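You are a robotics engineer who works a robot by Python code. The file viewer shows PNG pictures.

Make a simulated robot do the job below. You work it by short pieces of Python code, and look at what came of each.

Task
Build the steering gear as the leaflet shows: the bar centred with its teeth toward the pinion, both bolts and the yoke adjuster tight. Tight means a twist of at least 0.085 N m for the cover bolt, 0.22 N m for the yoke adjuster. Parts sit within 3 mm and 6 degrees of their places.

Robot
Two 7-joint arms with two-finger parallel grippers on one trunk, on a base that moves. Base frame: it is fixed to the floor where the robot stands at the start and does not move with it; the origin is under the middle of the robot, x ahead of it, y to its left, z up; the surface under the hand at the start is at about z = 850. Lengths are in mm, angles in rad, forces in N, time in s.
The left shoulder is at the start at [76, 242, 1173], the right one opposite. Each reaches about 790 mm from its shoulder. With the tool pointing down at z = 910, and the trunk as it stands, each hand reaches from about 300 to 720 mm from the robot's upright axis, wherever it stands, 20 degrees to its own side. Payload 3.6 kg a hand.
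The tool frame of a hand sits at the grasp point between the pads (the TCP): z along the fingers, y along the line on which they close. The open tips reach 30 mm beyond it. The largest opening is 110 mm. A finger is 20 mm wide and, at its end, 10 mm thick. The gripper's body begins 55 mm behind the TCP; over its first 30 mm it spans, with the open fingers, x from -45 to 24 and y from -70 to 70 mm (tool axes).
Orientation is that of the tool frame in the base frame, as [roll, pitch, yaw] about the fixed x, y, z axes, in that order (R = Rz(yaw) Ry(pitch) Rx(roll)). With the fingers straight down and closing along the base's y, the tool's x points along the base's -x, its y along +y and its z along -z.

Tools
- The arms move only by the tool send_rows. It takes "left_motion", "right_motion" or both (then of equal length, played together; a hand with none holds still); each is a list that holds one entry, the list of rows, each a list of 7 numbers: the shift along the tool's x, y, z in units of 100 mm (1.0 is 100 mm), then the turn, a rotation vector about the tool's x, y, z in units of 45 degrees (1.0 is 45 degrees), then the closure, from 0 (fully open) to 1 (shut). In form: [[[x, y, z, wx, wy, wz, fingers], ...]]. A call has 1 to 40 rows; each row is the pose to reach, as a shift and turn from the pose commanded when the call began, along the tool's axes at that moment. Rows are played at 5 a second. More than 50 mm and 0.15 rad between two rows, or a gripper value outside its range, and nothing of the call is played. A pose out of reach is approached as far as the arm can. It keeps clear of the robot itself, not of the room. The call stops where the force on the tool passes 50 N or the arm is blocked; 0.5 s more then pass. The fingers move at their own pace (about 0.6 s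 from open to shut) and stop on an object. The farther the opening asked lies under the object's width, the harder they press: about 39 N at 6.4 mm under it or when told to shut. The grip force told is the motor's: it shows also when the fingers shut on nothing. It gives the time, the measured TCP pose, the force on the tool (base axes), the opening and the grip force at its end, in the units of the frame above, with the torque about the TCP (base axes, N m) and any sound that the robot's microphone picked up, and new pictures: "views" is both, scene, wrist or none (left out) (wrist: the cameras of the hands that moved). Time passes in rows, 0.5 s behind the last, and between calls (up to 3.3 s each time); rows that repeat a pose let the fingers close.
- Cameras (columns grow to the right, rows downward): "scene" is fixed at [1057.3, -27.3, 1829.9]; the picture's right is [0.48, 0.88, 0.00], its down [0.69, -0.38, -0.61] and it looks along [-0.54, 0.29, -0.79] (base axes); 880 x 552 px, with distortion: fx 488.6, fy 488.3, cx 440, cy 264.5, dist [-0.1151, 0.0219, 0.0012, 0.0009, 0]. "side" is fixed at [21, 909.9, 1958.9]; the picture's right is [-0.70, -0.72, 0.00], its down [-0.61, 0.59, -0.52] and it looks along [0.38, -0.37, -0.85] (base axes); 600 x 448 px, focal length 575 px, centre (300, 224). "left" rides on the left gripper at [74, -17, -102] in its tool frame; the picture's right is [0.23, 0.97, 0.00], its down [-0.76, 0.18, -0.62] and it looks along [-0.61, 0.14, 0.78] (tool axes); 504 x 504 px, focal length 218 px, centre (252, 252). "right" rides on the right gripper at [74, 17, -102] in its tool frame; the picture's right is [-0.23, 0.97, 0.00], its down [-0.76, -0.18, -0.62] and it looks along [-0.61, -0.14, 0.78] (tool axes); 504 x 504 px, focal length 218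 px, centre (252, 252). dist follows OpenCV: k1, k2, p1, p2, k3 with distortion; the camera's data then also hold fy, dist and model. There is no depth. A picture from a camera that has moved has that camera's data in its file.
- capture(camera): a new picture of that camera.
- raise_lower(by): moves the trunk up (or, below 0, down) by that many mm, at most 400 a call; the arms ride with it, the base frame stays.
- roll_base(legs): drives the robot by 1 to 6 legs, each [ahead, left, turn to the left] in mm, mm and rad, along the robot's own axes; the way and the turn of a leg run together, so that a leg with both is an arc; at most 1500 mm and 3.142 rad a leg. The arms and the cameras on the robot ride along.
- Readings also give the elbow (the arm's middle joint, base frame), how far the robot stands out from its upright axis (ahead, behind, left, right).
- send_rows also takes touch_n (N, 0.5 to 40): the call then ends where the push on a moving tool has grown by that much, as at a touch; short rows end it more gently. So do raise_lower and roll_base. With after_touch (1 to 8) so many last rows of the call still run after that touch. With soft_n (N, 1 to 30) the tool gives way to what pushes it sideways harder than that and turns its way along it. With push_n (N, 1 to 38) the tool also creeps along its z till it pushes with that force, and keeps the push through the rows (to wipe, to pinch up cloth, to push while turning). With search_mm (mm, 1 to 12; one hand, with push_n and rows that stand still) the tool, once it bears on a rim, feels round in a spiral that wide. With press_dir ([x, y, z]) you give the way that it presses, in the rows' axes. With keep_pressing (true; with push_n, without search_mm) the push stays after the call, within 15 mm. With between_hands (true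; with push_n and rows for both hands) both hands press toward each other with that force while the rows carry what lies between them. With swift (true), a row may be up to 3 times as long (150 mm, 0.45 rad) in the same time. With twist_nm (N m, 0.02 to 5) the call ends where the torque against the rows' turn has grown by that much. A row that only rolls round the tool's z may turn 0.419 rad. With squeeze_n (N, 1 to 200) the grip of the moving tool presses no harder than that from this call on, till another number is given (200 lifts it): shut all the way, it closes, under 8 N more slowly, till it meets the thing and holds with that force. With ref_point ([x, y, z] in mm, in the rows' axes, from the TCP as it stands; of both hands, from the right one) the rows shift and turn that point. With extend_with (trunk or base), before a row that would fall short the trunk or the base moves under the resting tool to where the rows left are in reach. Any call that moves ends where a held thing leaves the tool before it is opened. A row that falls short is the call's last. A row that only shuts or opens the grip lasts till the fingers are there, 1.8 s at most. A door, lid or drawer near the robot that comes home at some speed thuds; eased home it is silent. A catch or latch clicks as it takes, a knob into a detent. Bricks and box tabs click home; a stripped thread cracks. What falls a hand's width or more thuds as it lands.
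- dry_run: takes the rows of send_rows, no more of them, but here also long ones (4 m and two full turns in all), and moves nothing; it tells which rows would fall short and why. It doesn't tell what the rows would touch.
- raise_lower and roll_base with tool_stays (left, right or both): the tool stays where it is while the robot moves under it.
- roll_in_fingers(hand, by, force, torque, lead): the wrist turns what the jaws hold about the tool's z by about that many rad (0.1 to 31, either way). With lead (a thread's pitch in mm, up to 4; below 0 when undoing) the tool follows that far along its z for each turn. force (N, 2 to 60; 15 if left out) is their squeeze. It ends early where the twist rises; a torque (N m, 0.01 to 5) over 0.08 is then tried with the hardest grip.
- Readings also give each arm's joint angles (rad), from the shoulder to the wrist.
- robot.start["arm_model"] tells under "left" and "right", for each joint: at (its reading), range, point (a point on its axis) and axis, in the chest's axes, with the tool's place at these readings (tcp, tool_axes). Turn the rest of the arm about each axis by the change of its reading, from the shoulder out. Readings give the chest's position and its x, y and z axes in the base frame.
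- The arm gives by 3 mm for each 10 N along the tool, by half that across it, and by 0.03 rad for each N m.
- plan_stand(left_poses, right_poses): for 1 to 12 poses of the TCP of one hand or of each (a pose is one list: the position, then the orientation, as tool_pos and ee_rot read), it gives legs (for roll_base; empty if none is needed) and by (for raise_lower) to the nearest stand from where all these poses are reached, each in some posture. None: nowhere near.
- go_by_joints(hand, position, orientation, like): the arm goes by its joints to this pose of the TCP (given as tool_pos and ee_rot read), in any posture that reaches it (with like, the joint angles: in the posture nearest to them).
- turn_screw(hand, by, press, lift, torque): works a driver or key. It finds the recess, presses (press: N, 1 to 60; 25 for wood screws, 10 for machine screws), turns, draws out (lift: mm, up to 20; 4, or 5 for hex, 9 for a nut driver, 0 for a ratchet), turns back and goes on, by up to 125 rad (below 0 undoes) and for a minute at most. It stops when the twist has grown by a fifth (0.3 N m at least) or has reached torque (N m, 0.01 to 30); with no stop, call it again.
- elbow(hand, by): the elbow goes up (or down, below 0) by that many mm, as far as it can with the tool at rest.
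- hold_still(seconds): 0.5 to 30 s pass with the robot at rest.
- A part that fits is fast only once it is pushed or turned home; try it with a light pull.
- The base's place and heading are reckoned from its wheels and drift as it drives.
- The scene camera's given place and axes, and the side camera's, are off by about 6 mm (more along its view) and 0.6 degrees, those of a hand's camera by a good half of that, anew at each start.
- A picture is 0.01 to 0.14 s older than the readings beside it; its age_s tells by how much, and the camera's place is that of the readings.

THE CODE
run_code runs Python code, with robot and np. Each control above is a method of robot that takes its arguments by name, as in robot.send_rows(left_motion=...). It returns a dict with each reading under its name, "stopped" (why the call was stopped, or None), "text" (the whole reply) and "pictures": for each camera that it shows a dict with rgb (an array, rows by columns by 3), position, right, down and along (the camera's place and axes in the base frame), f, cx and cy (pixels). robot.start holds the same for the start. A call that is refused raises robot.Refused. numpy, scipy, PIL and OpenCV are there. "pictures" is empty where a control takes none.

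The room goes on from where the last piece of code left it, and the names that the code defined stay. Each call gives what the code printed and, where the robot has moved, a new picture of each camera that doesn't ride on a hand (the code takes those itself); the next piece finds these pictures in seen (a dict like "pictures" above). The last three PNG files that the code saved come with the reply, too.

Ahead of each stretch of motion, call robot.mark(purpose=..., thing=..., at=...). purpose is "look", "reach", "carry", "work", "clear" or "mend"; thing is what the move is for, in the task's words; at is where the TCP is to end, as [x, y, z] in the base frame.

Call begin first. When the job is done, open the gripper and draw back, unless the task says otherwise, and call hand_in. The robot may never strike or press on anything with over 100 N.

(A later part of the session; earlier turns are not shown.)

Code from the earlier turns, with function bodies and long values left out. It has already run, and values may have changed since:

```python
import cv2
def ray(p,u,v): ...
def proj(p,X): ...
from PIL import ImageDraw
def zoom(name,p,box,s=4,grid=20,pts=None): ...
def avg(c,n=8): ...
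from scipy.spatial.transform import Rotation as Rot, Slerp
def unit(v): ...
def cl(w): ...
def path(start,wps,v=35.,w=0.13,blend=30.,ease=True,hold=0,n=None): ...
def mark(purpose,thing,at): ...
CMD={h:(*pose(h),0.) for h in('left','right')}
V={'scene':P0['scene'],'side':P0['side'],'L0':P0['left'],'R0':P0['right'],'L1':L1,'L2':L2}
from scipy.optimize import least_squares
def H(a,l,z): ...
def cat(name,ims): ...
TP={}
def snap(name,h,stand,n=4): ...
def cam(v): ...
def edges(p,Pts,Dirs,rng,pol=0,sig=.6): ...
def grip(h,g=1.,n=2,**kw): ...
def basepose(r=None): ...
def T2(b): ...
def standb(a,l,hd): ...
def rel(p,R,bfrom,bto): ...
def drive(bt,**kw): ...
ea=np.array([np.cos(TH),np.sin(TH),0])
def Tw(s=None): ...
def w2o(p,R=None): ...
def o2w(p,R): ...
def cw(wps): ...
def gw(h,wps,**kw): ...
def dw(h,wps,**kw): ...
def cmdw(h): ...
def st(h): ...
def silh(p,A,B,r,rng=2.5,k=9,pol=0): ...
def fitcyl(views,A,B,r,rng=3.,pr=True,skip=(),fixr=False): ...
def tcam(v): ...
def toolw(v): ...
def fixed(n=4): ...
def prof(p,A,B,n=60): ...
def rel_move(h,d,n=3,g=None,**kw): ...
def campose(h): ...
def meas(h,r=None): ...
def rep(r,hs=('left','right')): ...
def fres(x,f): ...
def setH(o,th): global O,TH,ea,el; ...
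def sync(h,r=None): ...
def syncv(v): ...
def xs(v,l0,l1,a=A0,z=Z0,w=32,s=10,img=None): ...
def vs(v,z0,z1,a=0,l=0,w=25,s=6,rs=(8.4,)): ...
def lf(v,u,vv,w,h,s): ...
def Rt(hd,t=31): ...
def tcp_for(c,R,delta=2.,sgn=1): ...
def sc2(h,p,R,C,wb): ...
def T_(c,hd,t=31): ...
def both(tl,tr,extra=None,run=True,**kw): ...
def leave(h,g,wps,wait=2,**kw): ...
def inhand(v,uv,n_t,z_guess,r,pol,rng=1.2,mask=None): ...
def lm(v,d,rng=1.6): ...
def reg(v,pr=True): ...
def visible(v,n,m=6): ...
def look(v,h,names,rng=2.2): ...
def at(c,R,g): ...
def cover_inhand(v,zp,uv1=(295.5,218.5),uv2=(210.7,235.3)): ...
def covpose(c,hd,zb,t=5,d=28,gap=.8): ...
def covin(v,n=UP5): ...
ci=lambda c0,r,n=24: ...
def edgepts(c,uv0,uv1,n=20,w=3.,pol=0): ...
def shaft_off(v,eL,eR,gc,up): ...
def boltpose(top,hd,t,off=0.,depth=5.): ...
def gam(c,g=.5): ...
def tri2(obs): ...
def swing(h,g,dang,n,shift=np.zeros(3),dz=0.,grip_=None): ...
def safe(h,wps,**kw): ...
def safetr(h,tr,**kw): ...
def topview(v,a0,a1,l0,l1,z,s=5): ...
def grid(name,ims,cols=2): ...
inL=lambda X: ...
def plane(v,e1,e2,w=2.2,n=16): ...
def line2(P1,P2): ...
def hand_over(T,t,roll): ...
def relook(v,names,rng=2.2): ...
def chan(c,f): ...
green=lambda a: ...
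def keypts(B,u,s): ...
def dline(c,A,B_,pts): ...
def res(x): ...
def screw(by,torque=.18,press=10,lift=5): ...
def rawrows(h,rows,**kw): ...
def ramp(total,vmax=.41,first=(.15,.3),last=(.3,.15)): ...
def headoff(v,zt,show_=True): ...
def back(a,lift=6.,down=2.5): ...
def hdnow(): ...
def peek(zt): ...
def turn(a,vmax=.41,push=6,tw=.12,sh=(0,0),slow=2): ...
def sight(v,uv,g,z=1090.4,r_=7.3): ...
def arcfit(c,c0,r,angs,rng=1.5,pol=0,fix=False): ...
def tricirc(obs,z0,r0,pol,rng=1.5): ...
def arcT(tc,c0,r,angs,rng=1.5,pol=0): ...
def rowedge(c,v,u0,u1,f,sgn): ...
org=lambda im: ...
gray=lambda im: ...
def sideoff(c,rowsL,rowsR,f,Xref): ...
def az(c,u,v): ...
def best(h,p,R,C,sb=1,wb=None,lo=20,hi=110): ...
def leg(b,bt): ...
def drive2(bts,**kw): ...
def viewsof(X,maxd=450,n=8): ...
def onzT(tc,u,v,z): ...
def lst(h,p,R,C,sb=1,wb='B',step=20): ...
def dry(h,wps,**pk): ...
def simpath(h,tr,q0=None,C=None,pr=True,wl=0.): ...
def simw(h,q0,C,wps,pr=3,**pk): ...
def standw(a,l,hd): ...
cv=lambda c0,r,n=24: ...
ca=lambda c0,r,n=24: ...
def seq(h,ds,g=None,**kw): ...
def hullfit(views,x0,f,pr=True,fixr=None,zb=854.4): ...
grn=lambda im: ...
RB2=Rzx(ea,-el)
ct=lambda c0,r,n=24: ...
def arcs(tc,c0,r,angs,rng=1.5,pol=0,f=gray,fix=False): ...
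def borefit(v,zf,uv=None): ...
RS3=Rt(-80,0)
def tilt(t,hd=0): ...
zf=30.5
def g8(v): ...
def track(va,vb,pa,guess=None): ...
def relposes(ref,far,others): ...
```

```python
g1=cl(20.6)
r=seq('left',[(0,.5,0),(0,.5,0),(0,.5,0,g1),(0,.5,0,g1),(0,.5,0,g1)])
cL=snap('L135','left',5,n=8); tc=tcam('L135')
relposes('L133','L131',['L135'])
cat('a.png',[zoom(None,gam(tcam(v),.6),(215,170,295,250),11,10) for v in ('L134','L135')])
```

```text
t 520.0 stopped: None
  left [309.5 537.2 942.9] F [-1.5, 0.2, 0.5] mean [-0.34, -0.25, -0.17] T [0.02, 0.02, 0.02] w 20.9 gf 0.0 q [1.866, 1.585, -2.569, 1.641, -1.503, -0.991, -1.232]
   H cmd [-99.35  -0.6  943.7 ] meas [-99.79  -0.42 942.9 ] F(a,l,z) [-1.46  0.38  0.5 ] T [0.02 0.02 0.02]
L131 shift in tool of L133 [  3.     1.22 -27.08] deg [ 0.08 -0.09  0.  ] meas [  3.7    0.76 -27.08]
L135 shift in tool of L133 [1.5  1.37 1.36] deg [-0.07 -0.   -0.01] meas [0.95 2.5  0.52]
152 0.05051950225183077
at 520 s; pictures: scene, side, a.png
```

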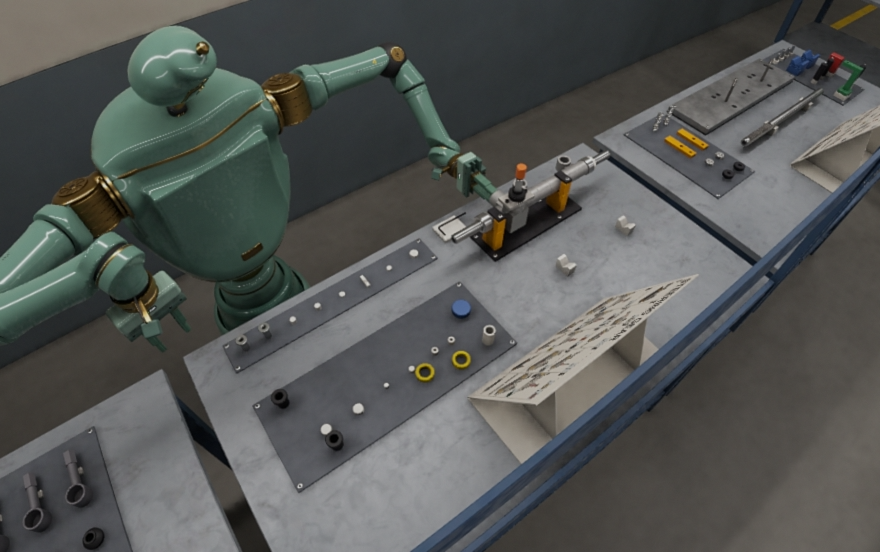

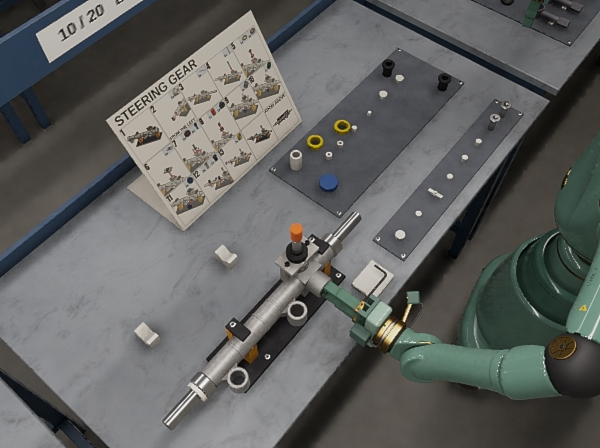

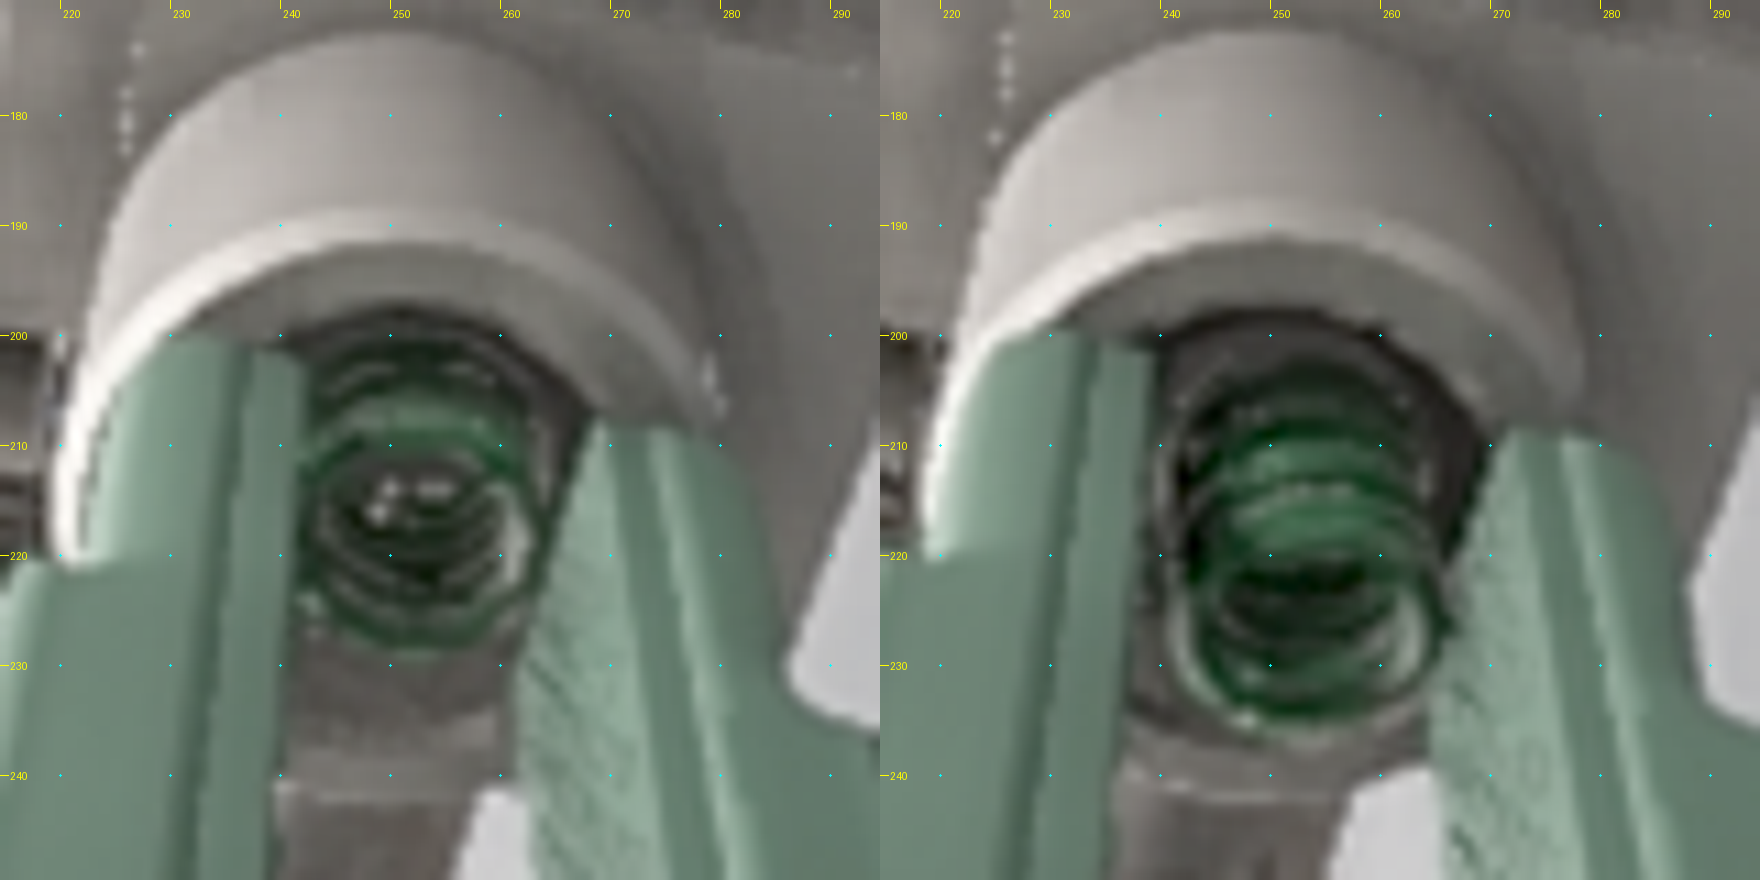

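```python
r=seq('left',[(-.15,0,-d) for d in (.6,1.2,1.8,2.4,3.0,3.6,4.2)])
cL=snap('L136','left',5,n=8); tc=tcam('L136')
relposes('L133','L131',['L136'])
sd=avg('side',6)
cat('a.png',[zoom(None,gam(tcam(v),.6),(215,175,295,255),8,10) for v in ('L135','L136')]+[zoom(None,sd,(305,270,345,310),16,10)])
```

```text
t 521.9 stopped: None
  left [307.9 536.1 939.1] F [-0.3, -0.5, 0.7] mean None T [-0.01, 0.02, 0.03] w 20.9 gf 0.1 q [1.85, 1.567, -2.58, 1.628, -1.478, -1.021, -1.227]
   H cmd [-99.5  -0.6 939.5] meas [-101.49   -1.35  939.1 ] F(a,l,z) [-0.36 -0.46  0.7 ] T [-0.01  0.02  0.03]
L131 shift in tool of L133 [  3.04   1.15 -27.08] deg [ 0.06 -0.1   0.01] meas [  3.7    0.76 -27.08]
L136 shift in tool of L133 [1.3  5.94 0.7 ] deg [-0.08  0.02  0.01] meas [ 1.89  6.3  -1.17]
152 0.055994649918858386
at 522 s; pictures: scene, side, a.png
```

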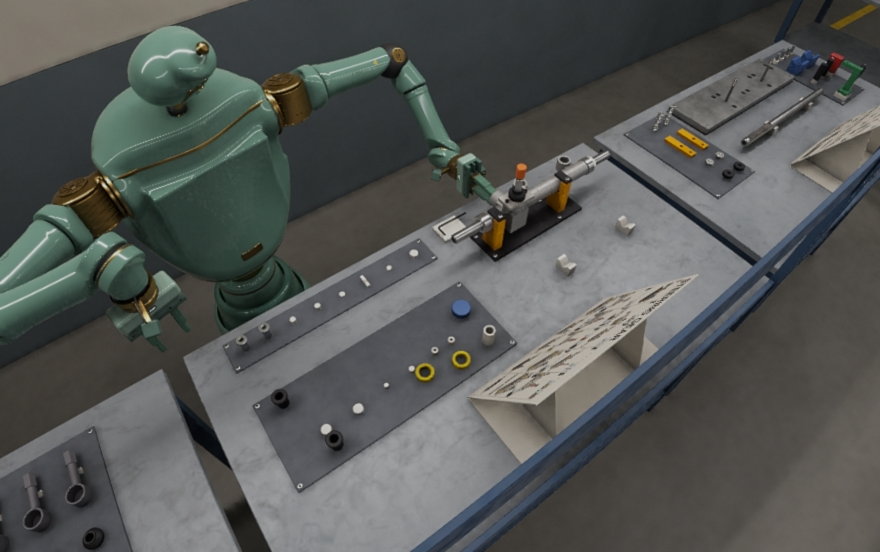

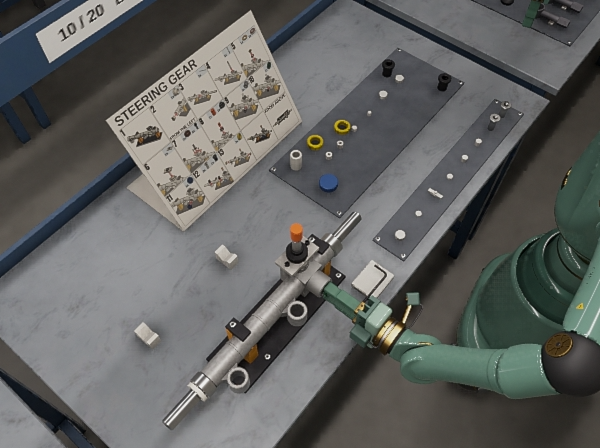

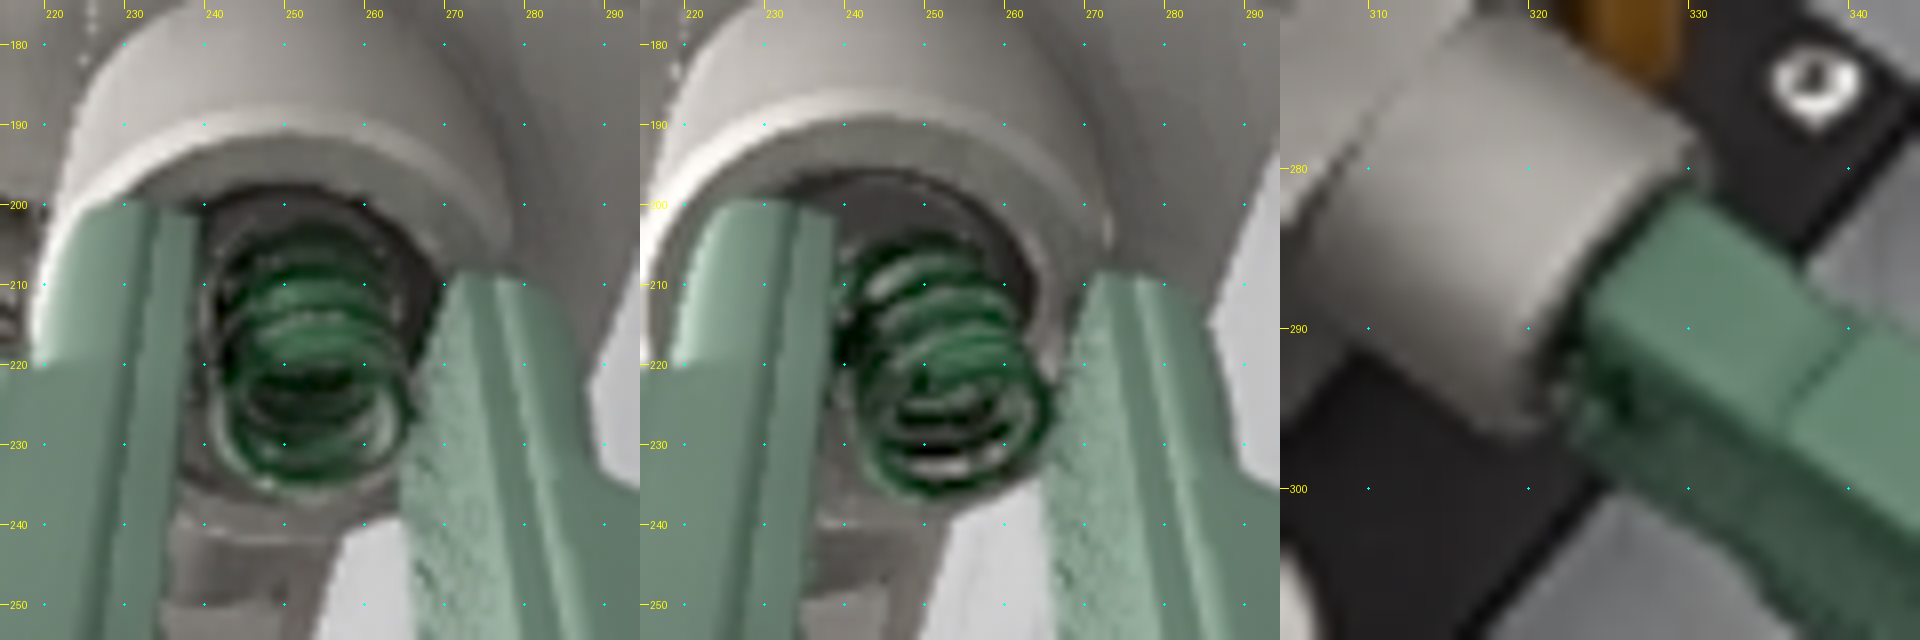

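```python
mark('mend','spring',H(-101,0,945))
r=seq('left',[(-.3,0,1.2),(-.6,0,2.5),(-1,0,3.7),(-1.3,0,4.8),(-1.3,0,4.8,1.),(-1.3,0,4.8,1.)],squeeze_n=4)
cL=snap('L137','left',5,n=8); tc=tcam('L137')
relposes('L133','L131',['L137'])
sd=avg('side',6)
cat('a.png',[zoom(None,gam(tcam(v),.6),(215,175,295,255),8,10) for v in ('L133','L137')]+[zoom(None,sd,(305,270,345,310),16,10)])
```

```text
t 524.3 stopped: None
  left [308.5 536.6 943.5] F [-0.5, -0.6, 0.7] mean [-0.05, 0.02, 0.08] T [0.02, -0.02, 0.0] w 16.9 gf 4.3 q [1.861, 1.593, -2.559, 1.646, -1.511, -0.983, -1.234]
   H cmd [-100.8   -0.6  944.3] meas [-100.84   -0.91  943.5 ] F(a,l,z) [-0.57 -0.54  0.7 ] T [ 0.02 -0.02  0.  ]
L131 shift in tool of L133 [  3.14   1.27 -27.08] deg [ 0.09 -0.1   0.  ] meas [  3.7    0.76 -27.08]
L137 shift in tool of L133 [1.65 0.92 0.01] deg [-0.15 -0.04 -0.02] meas [ 1.45  1.9  -0.54]
152 0.06273623642044868
at 524 s; pictures: scene, side, a.png
```

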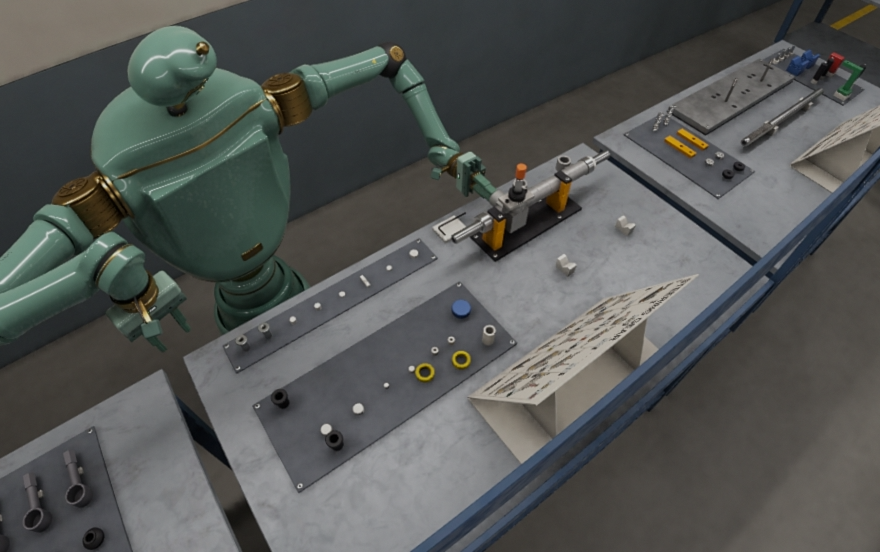

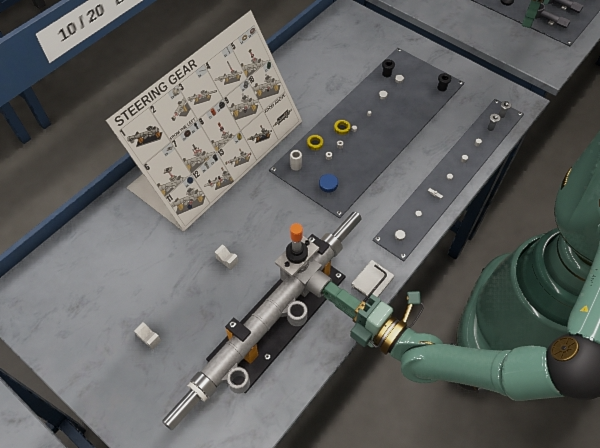

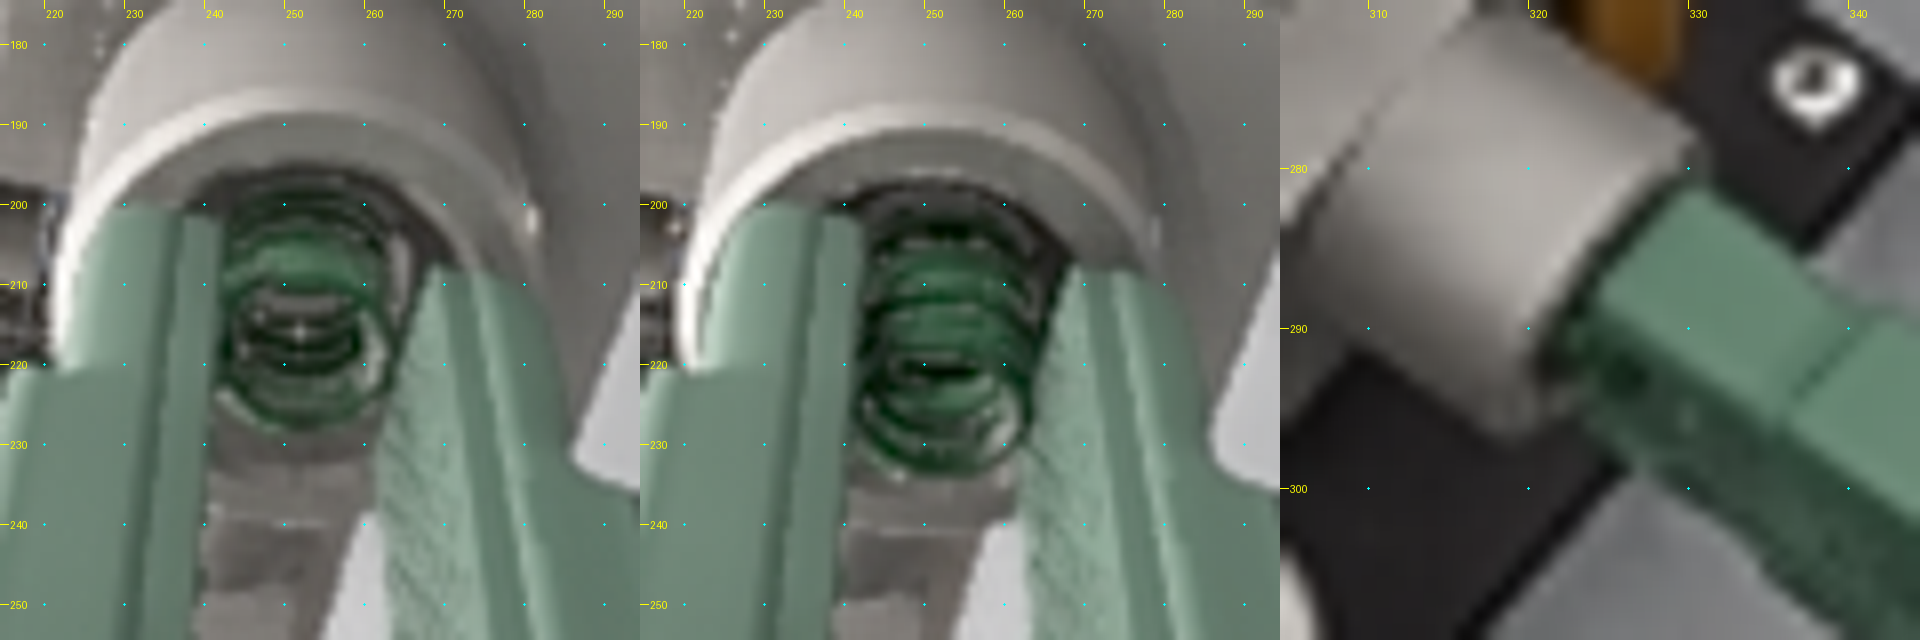

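```python
r=seq('left',[(0,-d,0) for d in (1,2,3,4,4.6)])
cL=snap('L138','left',5,n=8); tc=tcam('L138')
relposes('L133','L131',['L138'])
sd=avg('side',6)
cat('a.png',[zoom(None,gam(tcam(v),.6),(215,175,295,255),8,10) for v in ('L137','L138')]+[zoom(None,sd,(305,270,345,310),16,10)])
```

```text
t 525.8 stopped: None
  left [307.6 532.3 944.1] F [-2.1, 1.2, 1.7] mean None T [0.02, -0.04, 0.09] w 16.8 gf 4.2 q [1.857, 1.6, -2.557, 1.663, -1.501, -0.979, -1.257]
   H cmd [-100.8   -5.2  944.3] meas [-102.15   -5.11  944.1 ] F(a,l,z) [-1.94  1.45  1.7 ] T [ 0.02 -0.04  0.09]
L131 shift in tool of L133 [  2.9    1.3  -27.08] deg [ 0.07 -0.06 -0.03] meas [  3.7    0.76 -27.08]
L138 shift in tool of L133 [ 5.99  0.78 -1.51] deg [-0.02 -0.2  -0.02] meas [ 5.65  1.31 -1.85]
152 0.06485960624752352
at 526 s; pictures: scene, side, a.png
```

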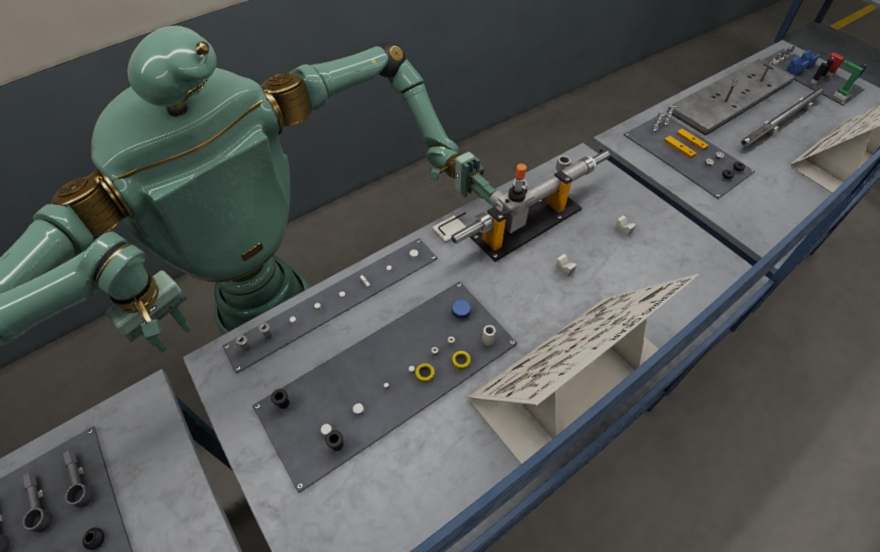

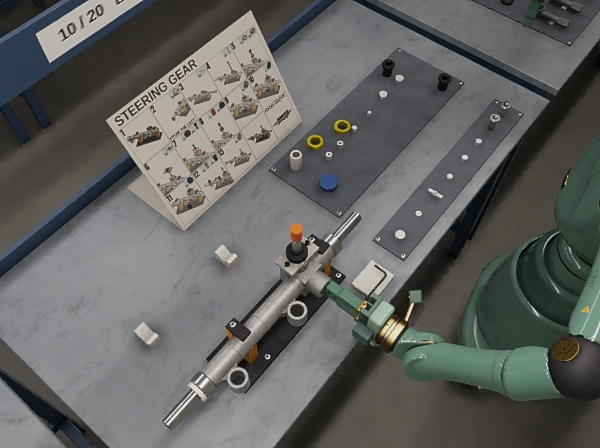

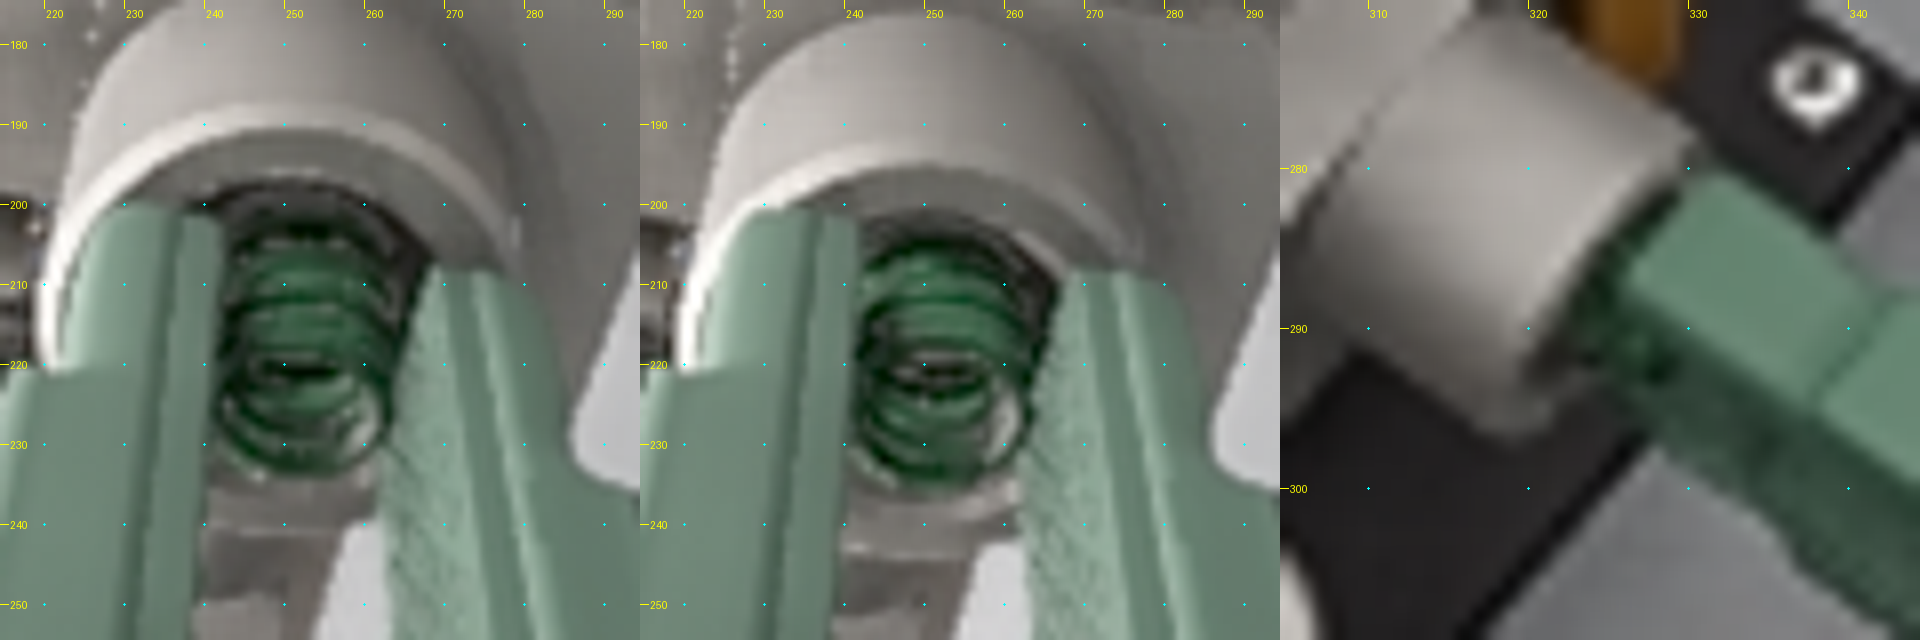

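```python
r=seq('left',[(-.4,.4,.6),(-.8,.8,1.3),(-.8,.8,1.3),(-.8,.8,1.3)])
cL=snap('L139','left',5,n=8); tc=tcam('L139')
relposes('L133','L131',['L139'])
sd=avg('side',6)
cat('a.png',[zoom(None,gam(tcam(v),.6),(215,175,295,255),8,10) for v in ('L138','L139')]+[zoom(None,sd,(305,270,345,310),16,10)])
```

```text
t 526.7 stopped: None
  left [308.7 531.3 946.6] F [-1.4, 0.2, -0.7] mean [-1.14, 0.16, -0.15] T [-0.01, 0.01, 0.02] w 16.8 gf 4.5 q [1.861, 1.611, -2.546, 1.667, -1.524, -0.96, -1.253]
   H cmd [-101.6   -4.4  945.6] meas [-101.16   -6.21  946.6 ] F(a,l,z) [-1.37  0.37 -0.7 ] T [-0.01  0.01  0.02]
L131 shift in tool of L133 [  3.01   1.27 -27.08] deg [ 0.08 -0.07 -0.02] meas [  3.7    0.76 -27.08]
L139 shift in tool of L133 [ 5.84 -1.09 -1.39] deg [-0.15 -0.03 -0.06] meas [ 6.75 -1.19 -0.86]
152 0.05948805546117342
at 527 s; pictures: scene, side, a.png
```

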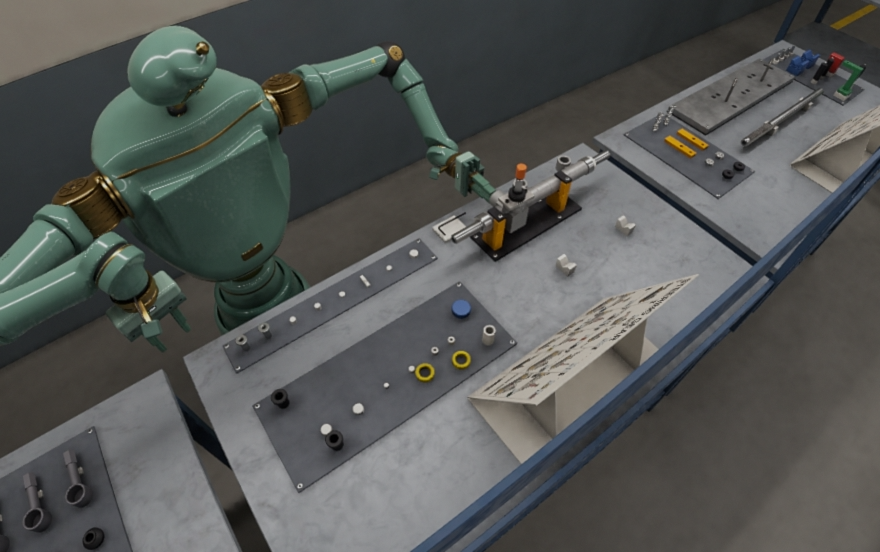

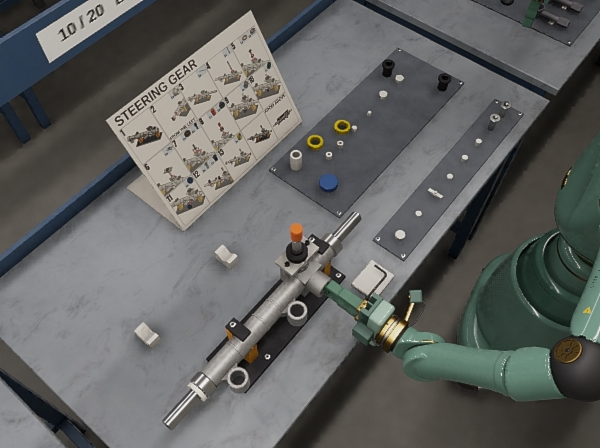

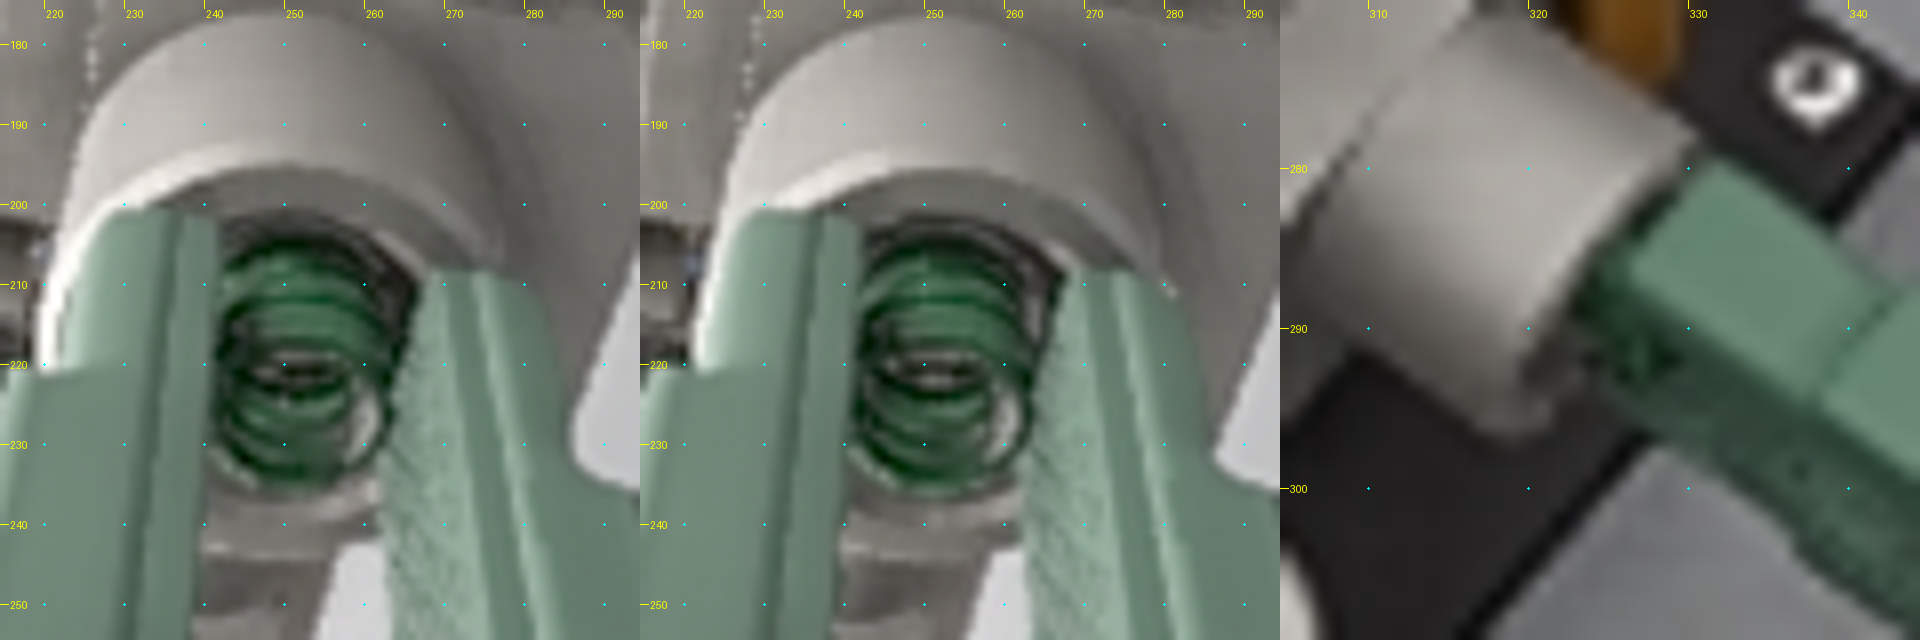

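```python
sd=avg('side',16); sc=avg('scene',12)
cs_=dict(cam('sd')); cs_['rgb']=sd['rgb']
print([v for v in V if V[v]['rgb'].shape[:2]==(552,880)])
cc_=dict(cam([v for v in V if V[v]['rgb'].shape[:2]==(552,880)][-1])); cc_['rgb']=sc['rgb']
pT=H(-71,0.2,945.5)-RB2@np.array([-5.7,1.2,32.9]); T_=lambda X: pT+np.atleast_2d(X)@RB2.T
def drawl(im,c,box,s,lines,off=(0,0)):
    d=ImageDraw.Draw(im)
    for P,col in lines:
        uv=(proj(c,P)+off-np.array(box[:2])+.5)*s; d.line([tuple(x) for x in uv],fill=col,width=1)
    return im
cl_=lambda P:np.vstack([P,P[:1]])
lines=[(cl_(cv(H(-71,.2,945.5),19.7,48)),(255,255,0))]
for y in (-18.4,-8.4,8.4): lines.append((T_([[-10,y,0],[-10,y,30],[10,y,30],[10,y,0]]),(0,255,255)))
lines+=[(T_(cl_(ct([-6.5,0,28],8))),(255,0,0)),(T_(cl_(ct([-1.5,0,20],8))),(255,0,255))]
ims=[]
for c in (cs_,cc_):
    u,w_=proj(c,pT+25*ea).astype(int); box=(u-16,w_-16,u+16,w_+16)
    a=zoom(None,gam(c,.7),box,15,0); ims+=[a,drawl(a.copy(),c,box,15,lines)]
cat('a.png',ims)
```

```text
['scene', 'scene1', 'sc']
at 527 s; pictures: a.png
```

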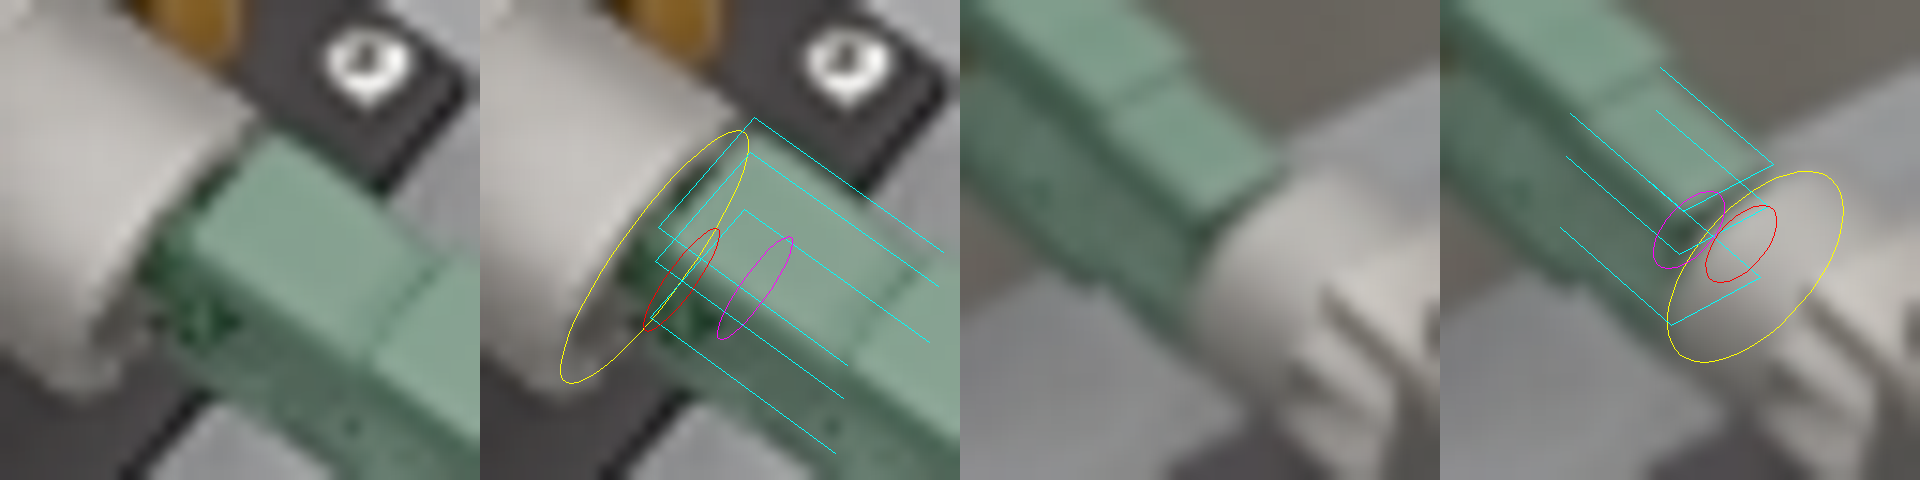

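```python
RP={'L131':(3.0,1.2,-27.08),'L132':(1.15,.2,-14.24),'L133':(0,0,0),'L134':(1.77,.76,1.33),'L135':(1.5,1.37,1.36),'L136':(1.3,5.94,.7),'L137':(1.65,.92,0),'L139':(5.84,-1.09,-1.39),'L121':(1.56,-.15,1.42)}
F0=np.array([-0.35,0.2,31.5])
ims=[]
for v in ('L131','L132','L133','L134','L135','L136','L137','L139'):
    tc=tcam(v); f=F0-np.array(RP[v]); u,w_=proj(tc,f+[0,0,3]).astype(int); box=(u-24,w_-24,u+24,w_+24)
    a=zoom(None,gam(tc,.45),box,10,0)
    drawl(a,tc,box,10,[(cl_(ct(f+[0,0,1.2],15.2,48)),(255,255,0)),(cl_(ct(f+[0,.6,9],10.5,48)),(255,0,0))]); ImageDraw.Draw(a).text((5,5),v,fill=(255,0,0)); ims.append(a)
cat('a.png',ims[:4]); cat('b.png',ims[4:])
```

```text
at 527 s; pictures: a.png, b.png
```

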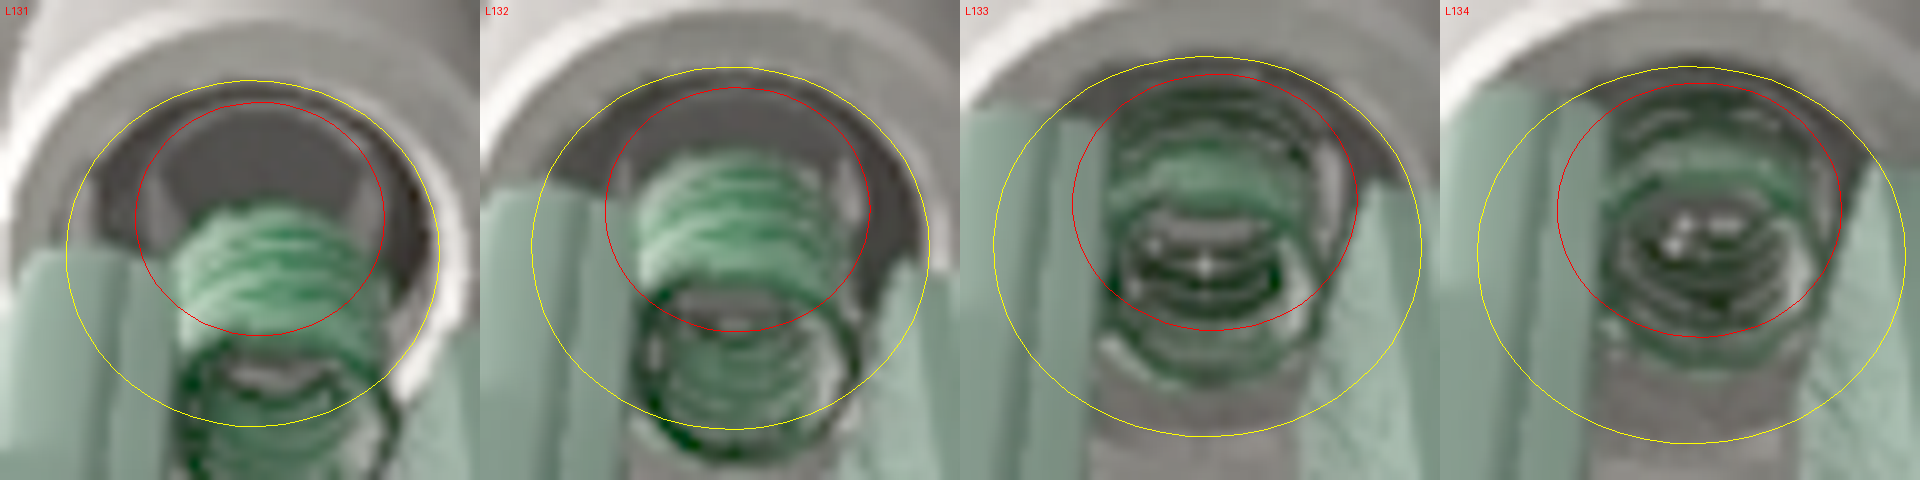

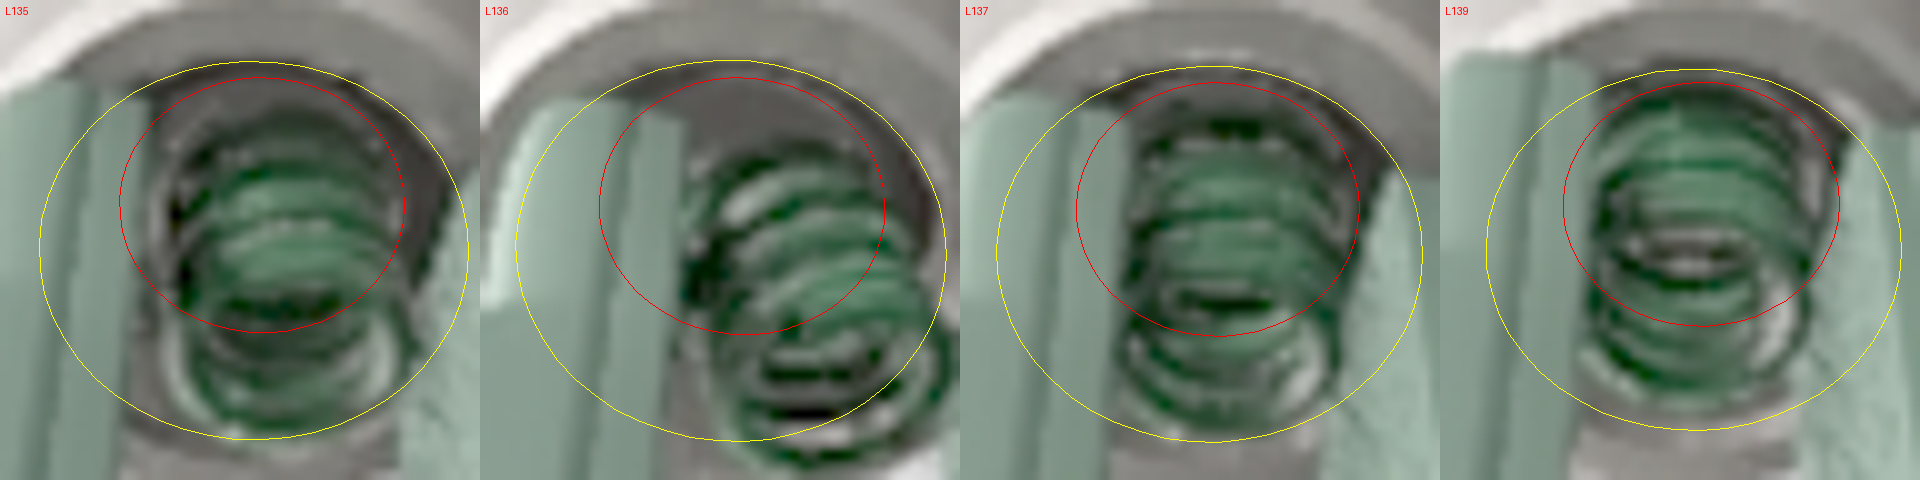

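```python
r=seq('left',[(-4,0,0),(-9,1.5,0),(-14,3,0)],squeeze_n=8)
cL=snap('L140','left',5,n=8); tc=tcam('L140')
relposes('L133','L131',['L140'])
sd=avg('side',12); cs_['rgb']=sd['rgb']
cat('a.png',[zoom(None,gam(tcam(v),.6),(215,175,295,255),8,10) for v in ('L132','L140')]+[zoom(None,gam(sd,.7),(310,272,350,312),16,10)])
```

```text
t 527.6 stopped: None
  left [293.  534.  946.5] F [0.8, -0.4, -0.6] mean None T [-0.02, -0.04, 0.0] w 16.7 gf 7.1 q [1.805, 1.641, -2.503, 1.669, -1.557, -0.977, -1.225]
   H cmd [-115.6   -1.4  945.6] meas [-116.52   -1.99  946.5 ] F(a,l,z) [ 0.75 -0.49 -0.6 ] T [-0.02 -0.04  0.  ]
L131 shift in tool of L133 [  3.19   1.26 -27.08] deg [ 0.08 -0.1  -0.  ] meas [  3.7    0.76 -27.08]
L140 shift in tool of L133 [  2.64  -0.78 -16.02] deg [-0.19 -0.03 -0.06] meas [  2.55  -1.06 -16.22]
152 0.06240504011176995
at 528 s; pictures: scene, side, a.png
```

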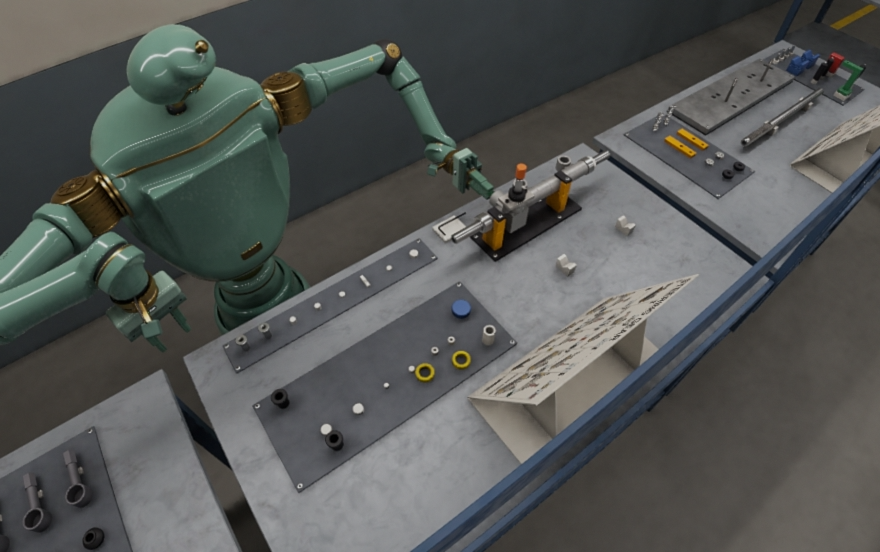

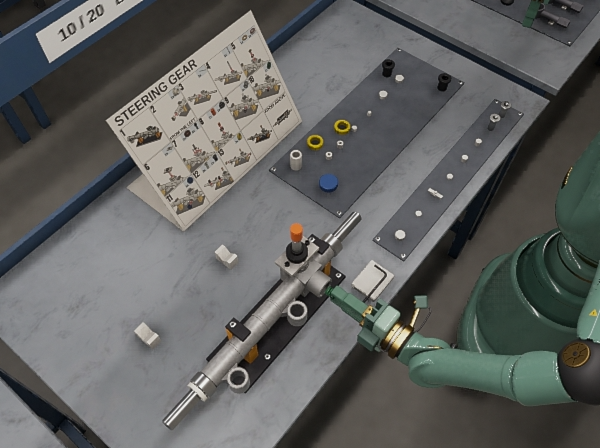

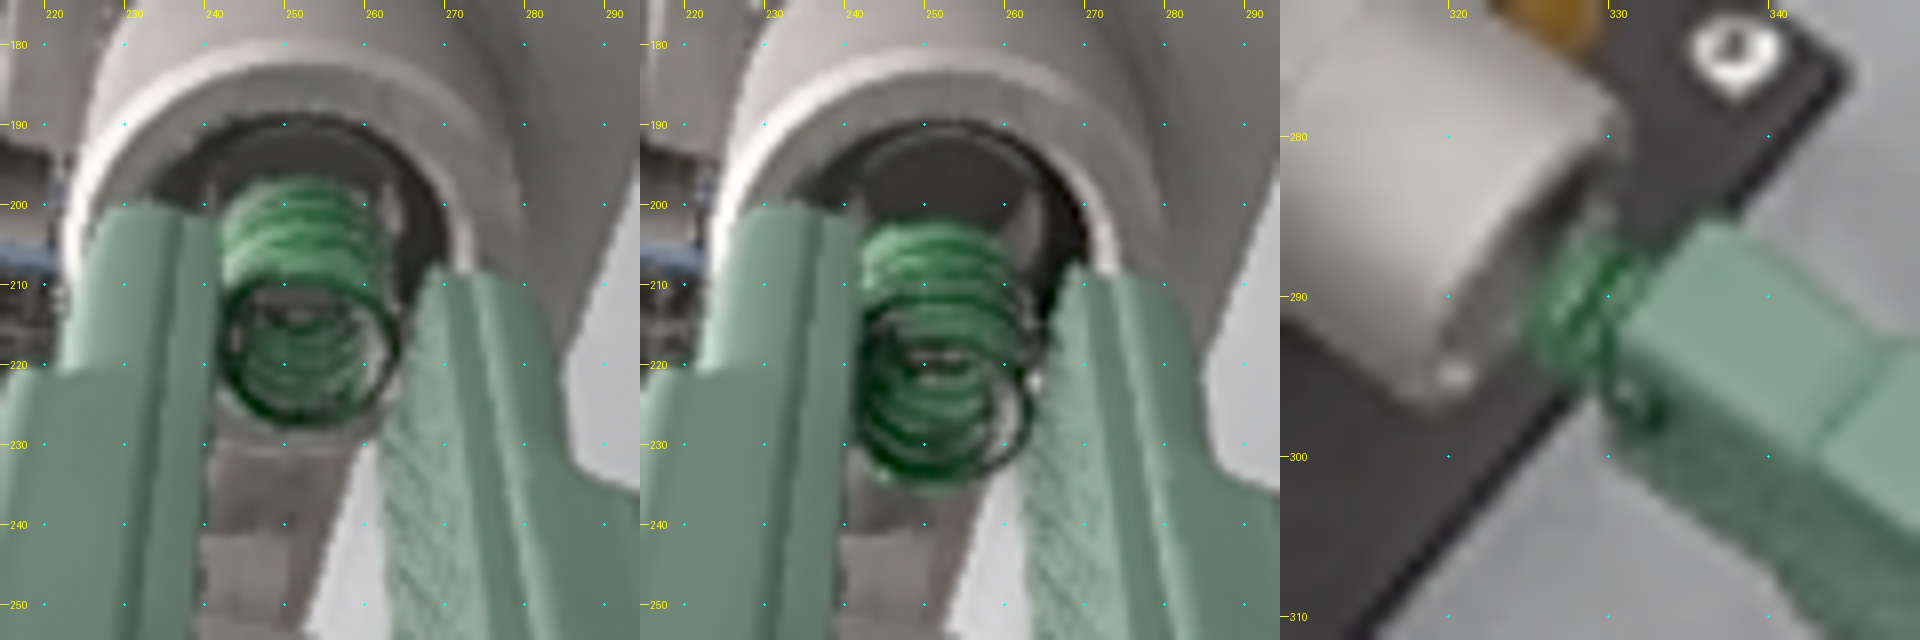

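```python
mark('mend','spring',H(70,-335,904))
p,R=cmdw('left')[:2]
for hd in (-8,-12,-16):
    m=[(-140,-25,962,90,0),(-110,-130,1020,68,hd),(30,-330,1010,20,hd/3)]
    w=[(p-16*ea,R,1.)]+[(H(*x[:3]),tilt(*x[3:]),1.) for x in m]+[(H(70,-334.5,940),RS3,1.),(H(70,-334.5,905),RS3,1.)]
    qs=np.array(simpath('left',path(CMD['left'],cw(w),v=38,w=.13,blend=20),pr=False))
    print(hd,dry('left',w,v=38,w=.13,blend=20)[1][:60],qs[-1])
```

```text
-8 left hand would fall short: row 11, 12, 13, 14, 15, 16, 17,  [-1.06  3.6  -0.45  1.29  0.54  1.01 -2.18]
-12 every row is in reach [ 1.76  0.44 -1.97  1.28 -1.83  1.45 -1.18]
-16 every row is in reach [ 1.35  0.46 -1.26  1.28 -2.57  1.97 -1.45]
at 528 s; pictures: scene, side
```

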